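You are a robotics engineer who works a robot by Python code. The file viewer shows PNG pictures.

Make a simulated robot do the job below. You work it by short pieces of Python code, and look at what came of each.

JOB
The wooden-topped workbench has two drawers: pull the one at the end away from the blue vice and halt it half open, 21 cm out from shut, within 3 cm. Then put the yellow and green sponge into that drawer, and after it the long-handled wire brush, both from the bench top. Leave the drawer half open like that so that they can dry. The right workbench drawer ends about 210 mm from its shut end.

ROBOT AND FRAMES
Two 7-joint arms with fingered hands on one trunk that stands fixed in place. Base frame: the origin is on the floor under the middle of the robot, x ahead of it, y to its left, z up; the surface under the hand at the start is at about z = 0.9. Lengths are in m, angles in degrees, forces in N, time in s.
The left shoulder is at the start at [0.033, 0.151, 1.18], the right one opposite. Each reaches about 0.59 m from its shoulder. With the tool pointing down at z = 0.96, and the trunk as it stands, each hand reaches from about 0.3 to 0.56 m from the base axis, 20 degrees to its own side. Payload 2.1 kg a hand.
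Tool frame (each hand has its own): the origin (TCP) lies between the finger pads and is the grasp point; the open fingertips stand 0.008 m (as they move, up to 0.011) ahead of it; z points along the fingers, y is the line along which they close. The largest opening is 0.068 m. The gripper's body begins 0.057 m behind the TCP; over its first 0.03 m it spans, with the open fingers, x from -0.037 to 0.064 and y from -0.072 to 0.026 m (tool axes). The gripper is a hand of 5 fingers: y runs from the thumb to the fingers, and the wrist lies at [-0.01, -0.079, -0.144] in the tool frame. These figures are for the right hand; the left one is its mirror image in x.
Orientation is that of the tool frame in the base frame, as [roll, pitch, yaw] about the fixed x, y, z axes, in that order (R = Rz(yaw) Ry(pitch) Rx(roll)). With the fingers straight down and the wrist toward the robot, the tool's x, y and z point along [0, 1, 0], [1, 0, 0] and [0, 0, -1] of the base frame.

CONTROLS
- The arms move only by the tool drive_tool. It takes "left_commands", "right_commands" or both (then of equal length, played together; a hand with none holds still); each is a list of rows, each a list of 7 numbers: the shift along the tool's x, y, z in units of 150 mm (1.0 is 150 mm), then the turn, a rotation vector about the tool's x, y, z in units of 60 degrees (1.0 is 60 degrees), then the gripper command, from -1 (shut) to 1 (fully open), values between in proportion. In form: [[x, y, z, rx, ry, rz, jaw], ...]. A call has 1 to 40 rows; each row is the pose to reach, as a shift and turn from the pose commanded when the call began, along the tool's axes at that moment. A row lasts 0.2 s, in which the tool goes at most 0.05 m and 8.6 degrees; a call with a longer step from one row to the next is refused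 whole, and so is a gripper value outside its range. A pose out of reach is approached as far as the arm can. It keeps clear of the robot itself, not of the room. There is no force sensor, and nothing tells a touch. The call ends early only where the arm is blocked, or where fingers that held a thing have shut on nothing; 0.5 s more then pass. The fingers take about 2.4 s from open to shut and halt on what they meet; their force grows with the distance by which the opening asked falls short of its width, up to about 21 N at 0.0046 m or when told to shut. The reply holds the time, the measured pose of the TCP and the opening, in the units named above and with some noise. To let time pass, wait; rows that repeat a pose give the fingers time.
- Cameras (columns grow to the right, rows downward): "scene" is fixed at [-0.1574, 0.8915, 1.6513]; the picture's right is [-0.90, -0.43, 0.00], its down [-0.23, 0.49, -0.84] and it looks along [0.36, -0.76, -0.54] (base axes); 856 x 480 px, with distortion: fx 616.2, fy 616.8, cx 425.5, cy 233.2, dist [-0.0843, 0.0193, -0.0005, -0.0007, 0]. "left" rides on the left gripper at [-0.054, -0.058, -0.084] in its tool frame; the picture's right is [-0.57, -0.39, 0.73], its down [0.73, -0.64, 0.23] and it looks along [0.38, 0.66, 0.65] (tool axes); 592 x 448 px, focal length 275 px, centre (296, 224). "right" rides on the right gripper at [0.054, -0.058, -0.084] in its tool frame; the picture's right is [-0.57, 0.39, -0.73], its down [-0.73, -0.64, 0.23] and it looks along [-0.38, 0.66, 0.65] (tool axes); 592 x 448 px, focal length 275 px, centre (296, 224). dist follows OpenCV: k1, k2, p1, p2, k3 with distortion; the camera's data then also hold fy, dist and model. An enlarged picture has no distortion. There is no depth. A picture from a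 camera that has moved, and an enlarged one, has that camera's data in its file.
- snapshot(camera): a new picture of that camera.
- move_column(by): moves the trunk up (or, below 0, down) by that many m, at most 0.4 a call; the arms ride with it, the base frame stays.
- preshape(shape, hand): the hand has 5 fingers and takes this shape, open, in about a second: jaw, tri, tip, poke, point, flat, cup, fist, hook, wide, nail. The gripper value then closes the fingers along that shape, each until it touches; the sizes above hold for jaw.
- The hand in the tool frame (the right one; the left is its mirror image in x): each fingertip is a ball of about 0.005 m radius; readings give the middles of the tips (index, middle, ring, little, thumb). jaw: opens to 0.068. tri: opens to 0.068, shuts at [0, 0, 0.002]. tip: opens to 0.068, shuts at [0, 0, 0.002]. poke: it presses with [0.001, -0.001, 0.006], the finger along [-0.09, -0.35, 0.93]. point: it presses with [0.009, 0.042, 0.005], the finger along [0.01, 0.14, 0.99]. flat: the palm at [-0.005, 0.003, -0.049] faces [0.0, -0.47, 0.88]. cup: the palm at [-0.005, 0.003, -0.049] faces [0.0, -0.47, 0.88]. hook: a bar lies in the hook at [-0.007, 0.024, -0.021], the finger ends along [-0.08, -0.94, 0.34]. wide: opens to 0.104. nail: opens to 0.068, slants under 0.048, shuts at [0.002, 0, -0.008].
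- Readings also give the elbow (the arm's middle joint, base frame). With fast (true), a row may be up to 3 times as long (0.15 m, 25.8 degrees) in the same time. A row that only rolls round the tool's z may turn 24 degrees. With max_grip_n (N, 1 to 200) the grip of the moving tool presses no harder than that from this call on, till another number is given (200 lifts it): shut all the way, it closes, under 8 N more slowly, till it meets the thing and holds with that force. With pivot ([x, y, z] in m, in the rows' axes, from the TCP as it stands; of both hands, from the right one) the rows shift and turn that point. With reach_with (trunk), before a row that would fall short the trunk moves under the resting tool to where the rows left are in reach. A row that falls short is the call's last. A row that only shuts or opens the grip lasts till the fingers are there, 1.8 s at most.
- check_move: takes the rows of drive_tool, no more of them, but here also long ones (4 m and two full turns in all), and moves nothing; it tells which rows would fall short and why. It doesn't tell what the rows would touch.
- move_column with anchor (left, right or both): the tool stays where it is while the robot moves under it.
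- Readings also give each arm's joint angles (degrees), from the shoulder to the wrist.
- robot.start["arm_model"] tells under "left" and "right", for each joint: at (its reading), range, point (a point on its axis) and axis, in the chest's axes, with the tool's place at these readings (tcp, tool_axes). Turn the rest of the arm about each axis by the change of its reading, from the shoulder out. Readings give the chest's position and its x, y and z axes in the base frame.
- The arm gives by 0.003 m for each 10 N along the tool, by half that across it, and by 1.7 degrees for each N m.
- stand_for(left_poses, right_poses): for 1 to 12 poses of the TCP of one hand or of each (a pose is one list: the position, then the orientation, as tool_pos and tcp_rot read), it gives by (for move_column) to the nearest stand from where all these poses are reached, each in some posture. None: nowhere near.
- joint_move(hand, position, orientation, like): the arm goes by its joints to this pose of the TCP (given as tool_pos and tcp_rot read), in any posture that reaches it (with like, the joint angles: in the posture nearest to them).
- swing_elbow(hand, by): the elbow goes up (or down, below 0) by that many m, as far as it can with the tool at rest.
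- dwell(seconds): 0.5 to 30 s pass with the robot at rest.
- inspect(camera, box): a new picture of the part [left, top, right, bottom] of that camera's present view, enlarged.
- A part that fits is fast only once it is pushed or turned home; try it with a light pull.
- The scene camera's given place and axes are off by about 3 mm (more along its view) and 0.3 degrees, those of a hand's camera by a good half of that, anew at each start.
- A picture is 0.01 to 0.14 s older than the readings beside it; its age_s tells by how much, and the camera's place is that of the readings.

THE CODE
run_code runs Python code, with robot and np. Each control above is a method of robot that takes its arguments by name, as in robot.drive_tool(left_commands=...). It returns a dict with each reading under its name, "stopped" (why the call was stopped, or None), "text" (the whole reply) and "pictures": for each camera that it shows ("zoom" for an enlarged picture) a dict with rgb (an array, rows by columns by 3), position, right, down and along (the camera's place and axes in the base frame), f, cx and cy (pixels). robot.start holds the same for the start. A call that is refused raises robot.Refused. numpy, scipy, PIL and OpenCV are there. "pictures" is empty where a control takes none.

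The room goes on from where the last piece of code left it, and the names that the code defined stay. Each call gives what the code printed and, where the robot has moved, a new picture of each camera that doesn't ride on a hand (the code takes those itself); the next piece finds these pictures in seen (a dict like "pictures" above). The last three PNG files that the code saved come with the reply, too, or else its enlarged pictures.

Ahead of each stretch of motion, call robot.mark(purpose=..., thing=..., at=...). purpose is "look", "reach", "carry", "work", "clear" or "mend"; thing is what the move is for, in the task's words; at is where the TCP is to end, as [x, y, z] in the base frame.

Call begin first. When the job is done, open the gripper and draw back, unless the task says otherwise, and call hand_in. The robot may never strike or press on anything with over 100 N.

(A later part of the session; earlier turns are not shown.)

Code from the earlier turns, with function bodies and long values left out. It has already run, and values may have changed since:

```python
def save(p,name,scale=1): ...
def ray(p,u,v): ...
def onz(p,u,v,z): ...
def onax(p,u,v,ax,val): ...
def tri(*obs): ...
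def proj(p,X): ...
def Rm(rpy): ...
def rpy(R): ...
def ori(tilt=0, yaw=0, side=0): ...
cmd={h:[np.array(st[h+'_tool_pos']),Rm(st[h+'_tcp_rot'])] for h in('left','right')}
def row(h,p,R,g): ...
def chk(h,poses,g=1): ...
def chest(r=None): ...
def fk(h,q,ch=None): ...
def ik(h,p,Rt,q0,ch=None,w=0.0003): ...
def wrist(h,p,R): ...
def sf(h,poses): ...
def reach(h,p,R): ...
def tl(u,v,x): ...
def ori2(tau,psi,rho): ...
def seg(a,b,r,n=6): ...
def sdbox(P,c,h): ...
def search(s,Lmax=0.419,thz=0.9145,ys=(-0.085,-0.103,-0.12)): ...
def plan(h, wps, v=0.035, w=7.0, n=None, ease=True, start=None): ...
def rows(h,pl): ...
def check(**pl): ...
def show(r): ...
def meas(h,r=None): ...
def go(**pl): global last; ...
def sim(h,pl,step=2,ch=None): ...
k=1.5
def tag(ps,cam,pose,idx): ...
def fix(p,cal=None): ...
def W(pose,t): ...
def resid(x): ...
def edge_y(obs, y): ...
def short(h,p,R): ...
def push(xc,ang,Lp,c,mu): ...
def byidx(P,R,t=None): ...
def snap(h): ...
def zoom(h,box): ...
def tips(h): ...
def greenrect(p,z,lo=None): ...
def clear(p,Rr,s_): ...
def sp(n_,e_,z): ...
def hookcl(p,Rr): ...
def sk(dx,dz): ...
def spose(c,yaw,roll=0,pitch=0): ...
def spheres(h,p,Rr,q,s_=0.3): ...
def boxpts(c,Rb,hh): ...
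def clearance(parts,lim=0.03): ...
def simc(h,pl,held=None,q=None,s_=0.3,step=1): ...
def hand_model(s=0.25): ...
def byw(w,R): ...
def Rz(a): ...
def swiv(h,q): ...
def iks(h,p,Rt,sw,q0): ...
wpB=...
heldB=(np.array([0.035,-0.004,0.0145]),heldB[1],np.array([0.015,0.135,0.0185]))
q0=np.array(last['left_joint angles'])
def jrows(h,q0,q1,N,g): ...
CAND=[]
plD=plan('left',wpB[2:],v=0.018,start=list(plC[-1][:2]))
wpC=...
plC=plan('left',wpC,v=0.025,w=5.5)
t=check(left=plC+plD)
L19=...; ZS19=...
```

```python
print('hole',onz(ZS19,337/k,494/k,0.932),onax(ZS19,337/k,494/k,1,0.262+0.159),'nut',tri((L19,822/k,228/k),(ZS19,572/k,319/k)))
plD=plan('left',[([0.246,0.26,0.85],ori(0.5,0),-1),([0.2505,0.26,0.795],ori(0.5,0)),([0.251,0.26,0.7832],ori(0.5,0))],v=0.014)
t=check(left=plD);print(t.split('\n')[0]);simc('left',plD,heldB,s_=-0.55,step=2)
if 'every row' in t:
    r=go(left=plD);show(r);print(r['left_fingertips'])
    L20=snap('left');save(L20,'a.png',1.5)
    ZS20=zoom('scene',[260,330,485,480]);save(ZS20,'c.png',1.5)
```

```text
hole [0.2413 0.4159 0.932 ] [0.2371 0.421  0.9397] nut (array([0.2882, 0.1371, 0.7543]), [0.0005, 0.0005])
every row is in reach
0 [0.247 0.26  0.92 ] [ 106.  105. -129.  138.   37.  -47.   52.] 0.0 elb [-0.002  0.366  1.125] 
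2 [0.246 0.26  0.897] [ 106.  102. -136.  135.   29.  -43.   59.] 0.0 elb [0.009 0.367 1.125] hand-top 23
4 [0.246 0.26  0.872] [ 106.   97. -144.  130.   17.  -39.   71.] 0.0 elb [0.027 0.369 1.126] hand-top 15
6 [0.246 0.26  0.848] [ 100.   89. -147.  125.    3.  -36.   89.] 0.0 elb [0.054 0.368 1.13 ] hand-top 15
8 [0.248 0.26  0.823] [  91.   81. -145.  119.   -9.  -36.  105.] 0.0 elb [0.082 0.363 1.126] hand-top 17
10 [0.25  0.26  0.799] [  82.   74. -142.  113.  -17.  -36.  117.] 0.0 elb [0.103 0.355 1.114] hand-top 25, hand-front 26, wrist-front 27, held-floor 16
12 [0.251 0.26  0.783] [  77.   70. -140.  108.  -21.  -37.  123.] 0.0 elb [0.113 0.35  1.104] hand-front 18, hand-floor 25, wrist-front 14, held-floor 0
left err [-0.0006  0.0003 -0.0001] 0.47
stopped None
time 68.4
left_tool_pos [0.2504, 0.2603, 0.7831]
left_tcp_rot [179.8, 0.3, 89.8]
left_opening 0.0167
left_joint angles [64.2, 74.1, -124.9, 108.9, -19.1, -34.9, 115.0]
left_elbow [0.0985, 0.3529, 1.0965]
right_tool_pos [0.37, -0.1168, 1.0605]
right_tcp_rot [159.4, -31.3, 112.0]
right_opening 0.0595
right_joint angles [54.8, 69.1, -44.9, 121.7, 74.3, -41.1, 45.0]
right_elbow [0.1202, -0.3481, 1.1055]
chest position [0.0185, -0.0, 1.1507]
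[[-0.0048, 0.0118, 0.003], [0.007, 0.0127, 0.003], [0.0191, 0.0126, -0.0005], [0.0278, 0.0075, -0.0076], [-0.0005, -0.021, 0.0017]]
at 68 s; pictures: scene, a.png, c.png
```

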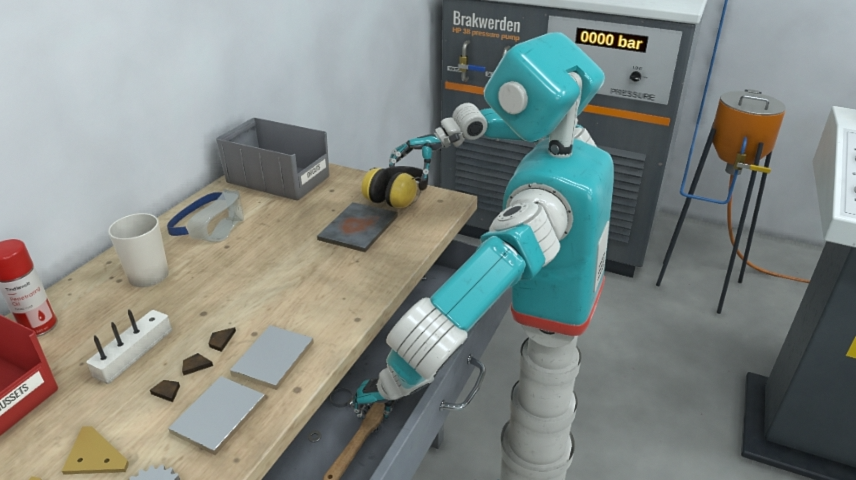

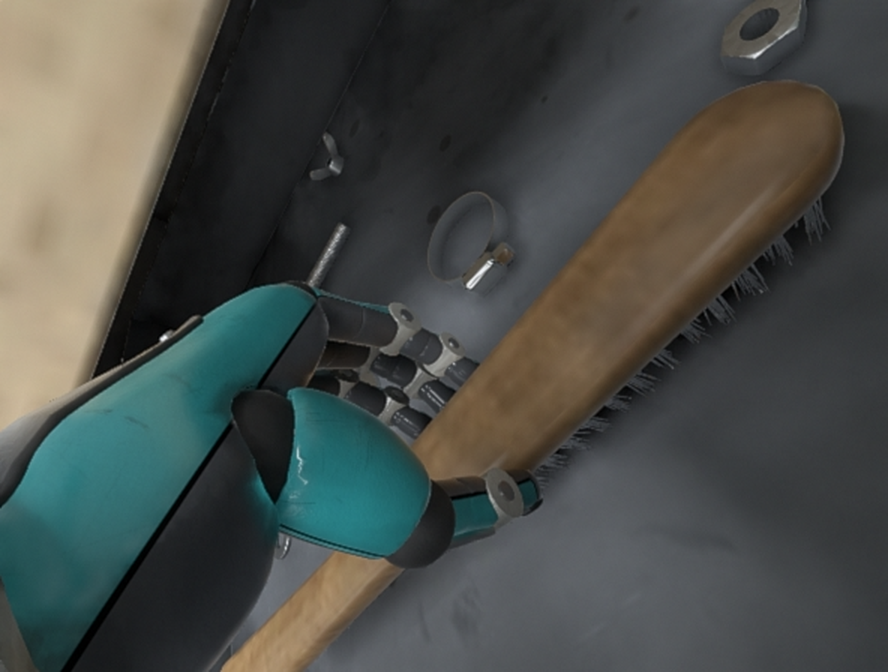

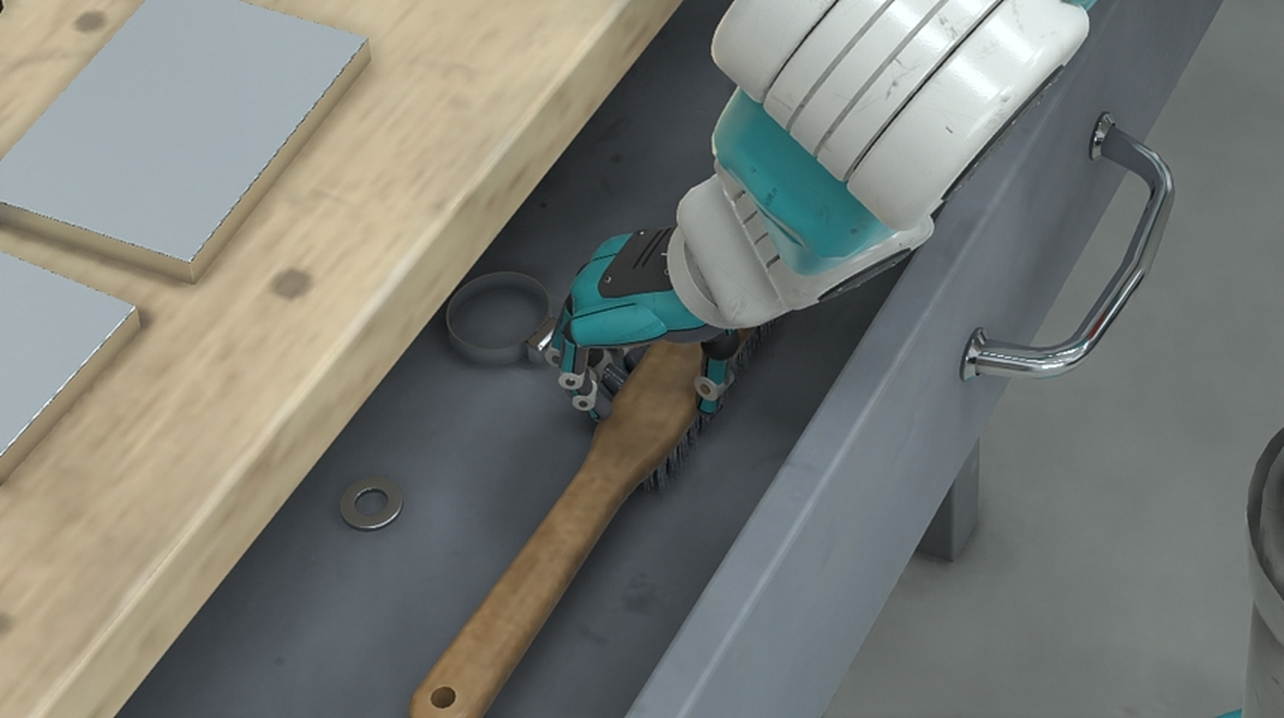

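```python
p0,Rq=cmd['left']
robot.mark(purpose='clear',thing='long-handled wire brush',at=[0.33,0.25,1.04])
r=go(left=[(p0+[0,0,-0.001],Rq,-1),(p0+[0,0,-0.001],Rq,0.4)]);print(r['left_opening'],r['left_fingertips'])
plE=plan('left',[([0.247,0.26,0.81],Rq,0.4),([0.239,0.26,0.86],Rq,0.4),([0.245,0.262,0.925],Rq,0.4),([0.33,0.25,1.04],Rq,1)],v=0.022)
t=check(left=plE);print(t.split('\n')[0]);simc('left',plE,s_=-0.3,step=2)
if 'every row' in t and r['left_opening']>0.04:
    r=go(left=plE);show(r)
    L21=snap('left');save(L21,'a.png',1.5)
    S21=snap('scene');save(S21,'b.png',2)
    ZS21=zoom('scene',[260,280,560,480]);save(ZS21,'c.png',1.5)
```

```text
left err [-0.0005  0.0007 -0.    ] 0.41
0.0502 [[-0.0034, 0.0285, 0.0024], [0.0065, 0.0287, 0.0027], [0.0184, 0.0278, -0.0005], [0.0278, 0.0286, -0.0091], [0.0004, -0.0295, 0.0018]]
every row is in reach
0 [0.25 0.26 0.79] [  66.   75. -125.  110.  -16.  -35.  112.] 0.0 elb [0.094 0.355 1.102] hand-top 29, hand-front 21, wrist-front 20
2 [0.244 0.26  0.824] [  73.   84. -125.  120.   -7.  -35.   99.] 0.0 elb [0.069 0.364 1.12 ] hand-top 15
4 [0.239 0.26  0.864] [  76.   94. -120.  130.    8.  -37.   81.] 0.0 elb [0.036 0.369 1.136] hand-top 18
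6 [0.242 0.262 0.905] [  77.  101. -110.  136.   27.  -40.   65.] 0.0 elb [0.013 0.368 1.147] hand-top 23
8 [0.249 0.262 0.943] [ 80. 105. -99. 140.  43. -45.  54.] 0.0 elb [0.003 0.367 1.153] 
10 [0.267 0.26  0.977] [ 84. 102. -91. 139.  57. -53.  48.] 0.0 elb [0.012 0.368 1.153] 
12 [0.294 0.256 1.01 ] [ 89.  95. -84. 133.  66. -61.  44.] 0.0 elb [0.038 0.369 1.152] 
14 [0.322 0.251 1.034] [ 92.  87. -81. 125.  70. -67.  42.] 0.0 elb [0.07  0.366 1.153] 
15 [0.33 0.25 1.04] [ 93.  85. -80. 123.  71. -69.  42.] 0.0 elb [0.078 0.365 1.154] 
left err [-0.0004  0.0007 -0.0011] 0.47
stopped None
time 73.5
left_tool_pos [0.3296, 0.2507, 1.0389]
left_tcp_rot [179.8, 0.3, 89.8]
left_opening 0.0678
left_joint angles [89.1, 85.7, -75.6, 124.5, 71.3, -69.0, 41.8]
left_elbow [0.0752, 0.367, 1.155]
right_tool_pos [0.3698, -0.1169, 1.0603]
right_tcp_rot [159.4, -31.3, 112.0]
right_opening 0.0595
right_joint angles [54.8, 69.1, -44.9, 121.8, 74.3, -41.1, 45.0]
right_elbow [0.1186, -0.3476, 1.1057]
chest position [0.0185, -0.0002, 1.1506]
at 73 s; pictures: scene, a.png, b.png, c.png
```

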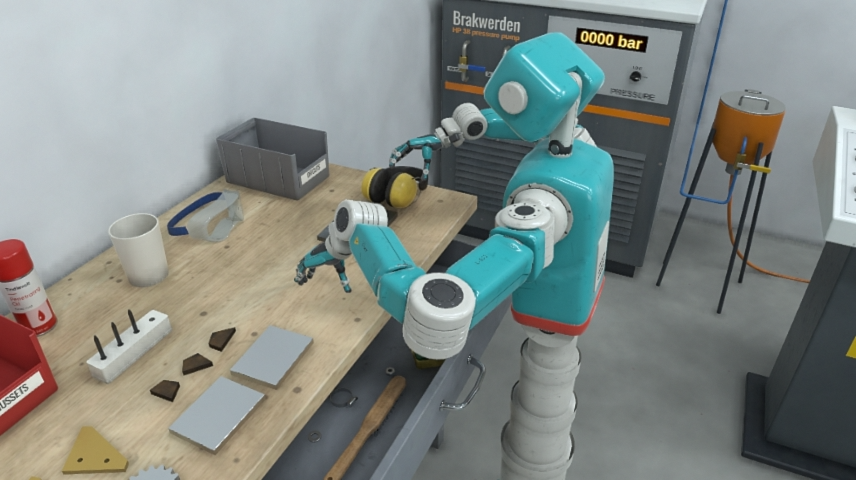

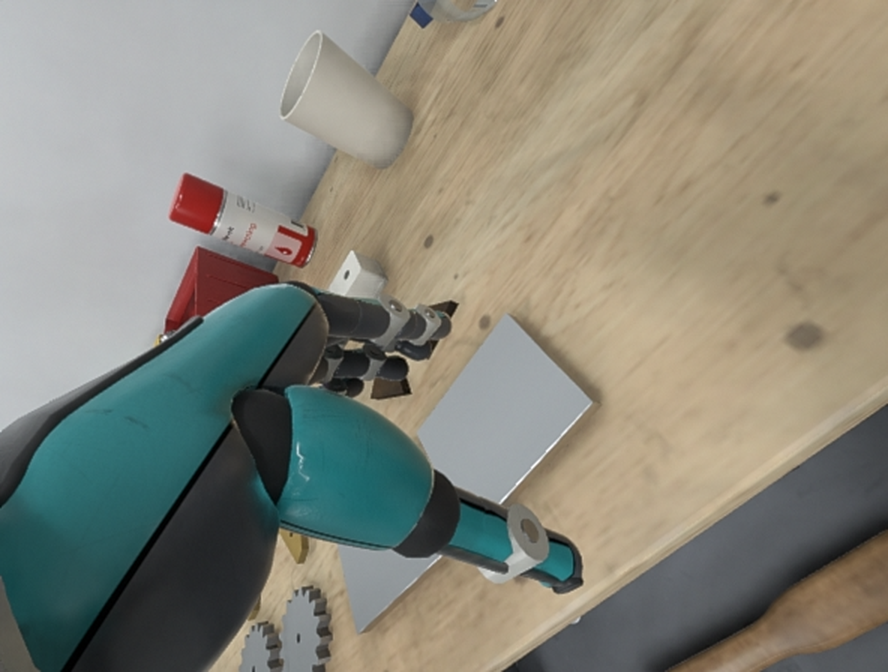

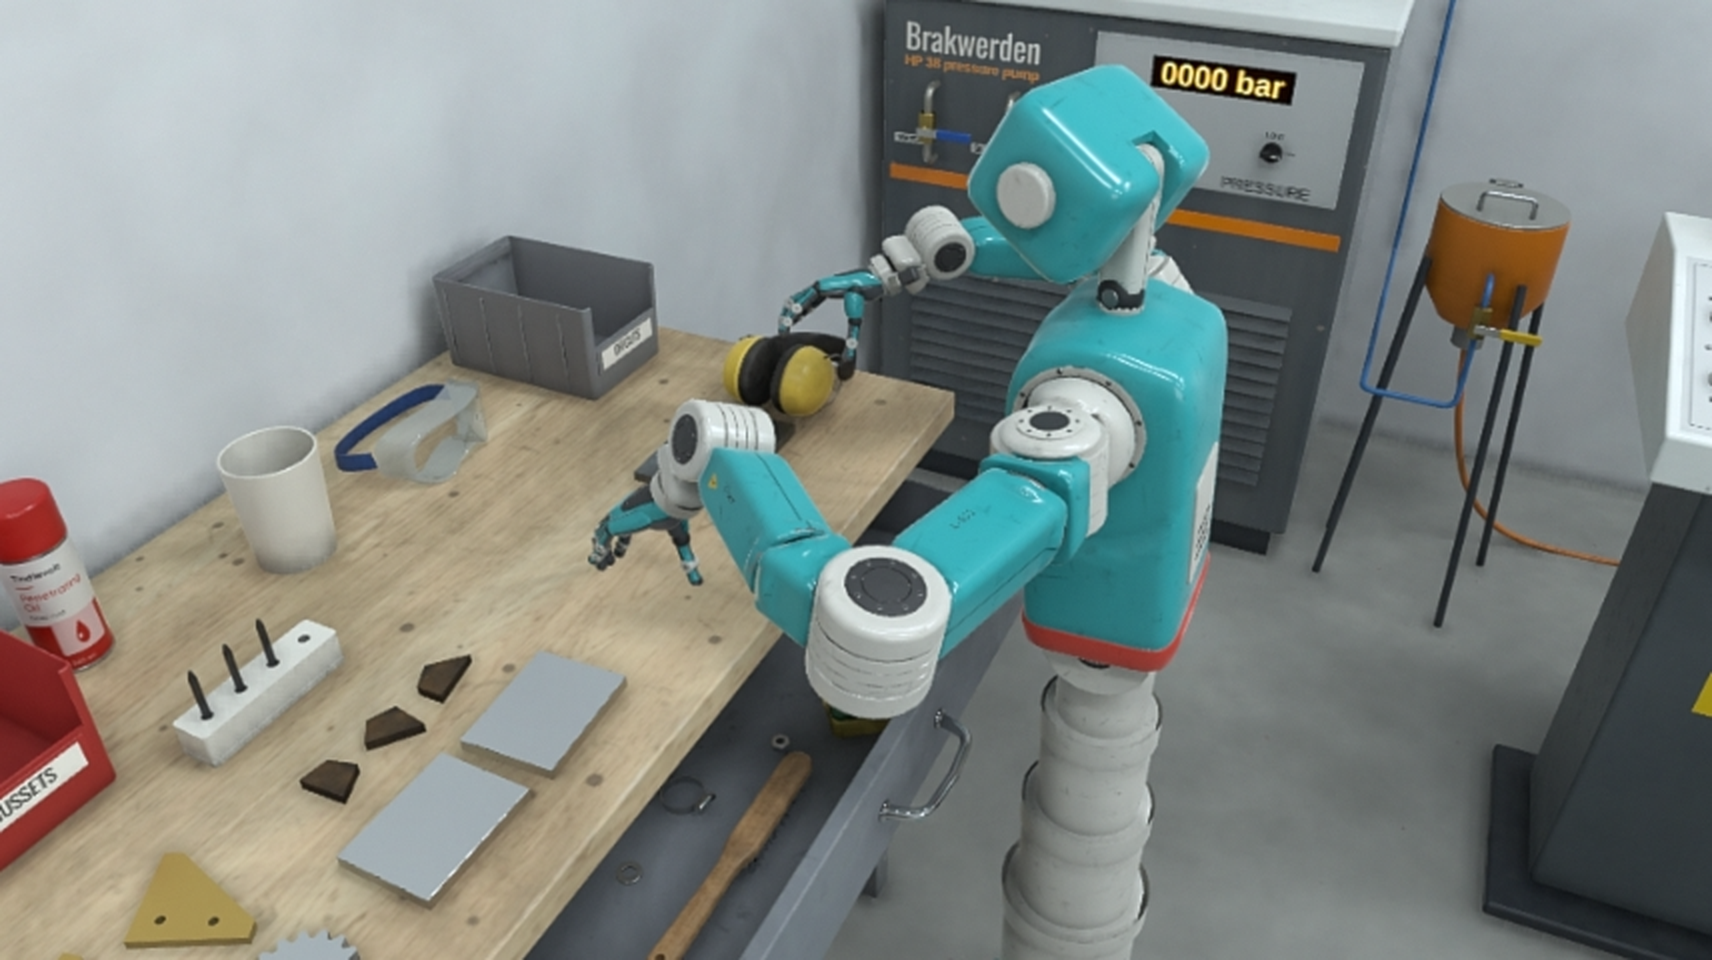

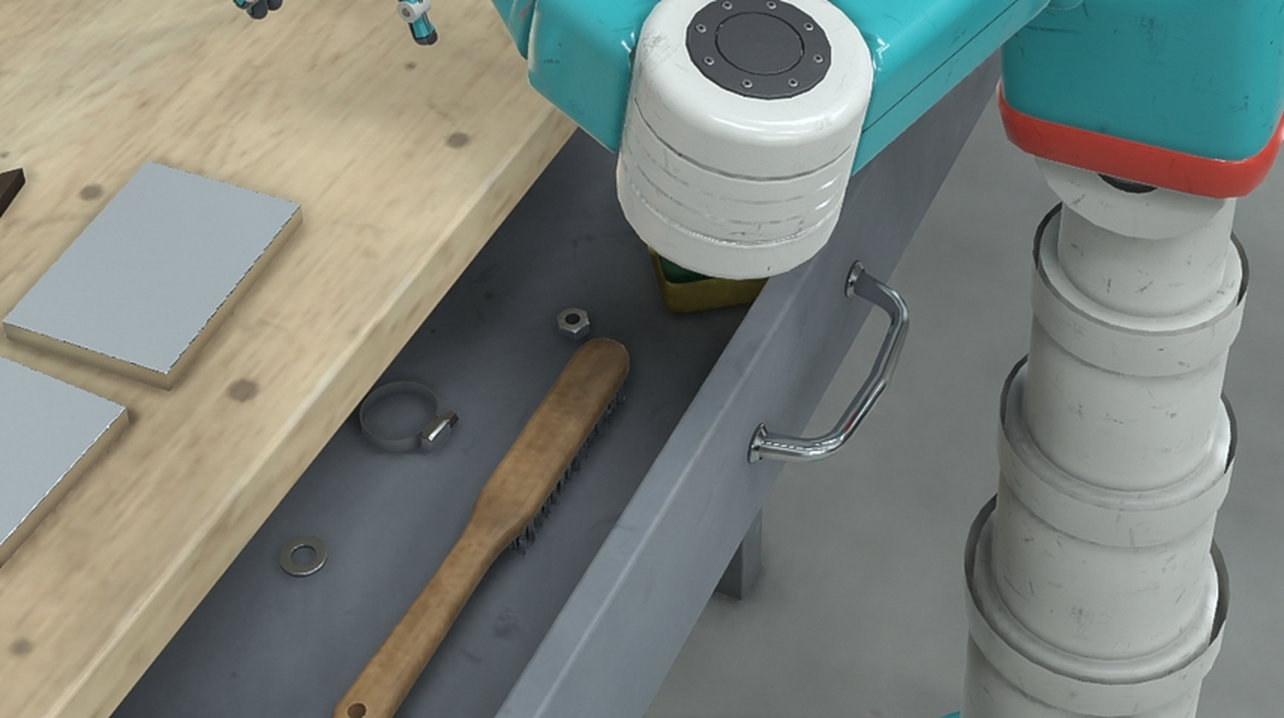

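```python
a=onz(ZS21,855/k,279/k,0.7985);b=onz(ZS21,758/k,443/k,0.7985);print(a,b,'travel',0.3535-(a[0]+b[0])/2)
```

```text
[0.1398 0.082  0.7985] [0.1409 0.2095 0.7985] travel 0.21310685339787322
at 73 s; pictures: none, as the robot has not moved
```

Request:
hand_in()

```text
Handed in.
```

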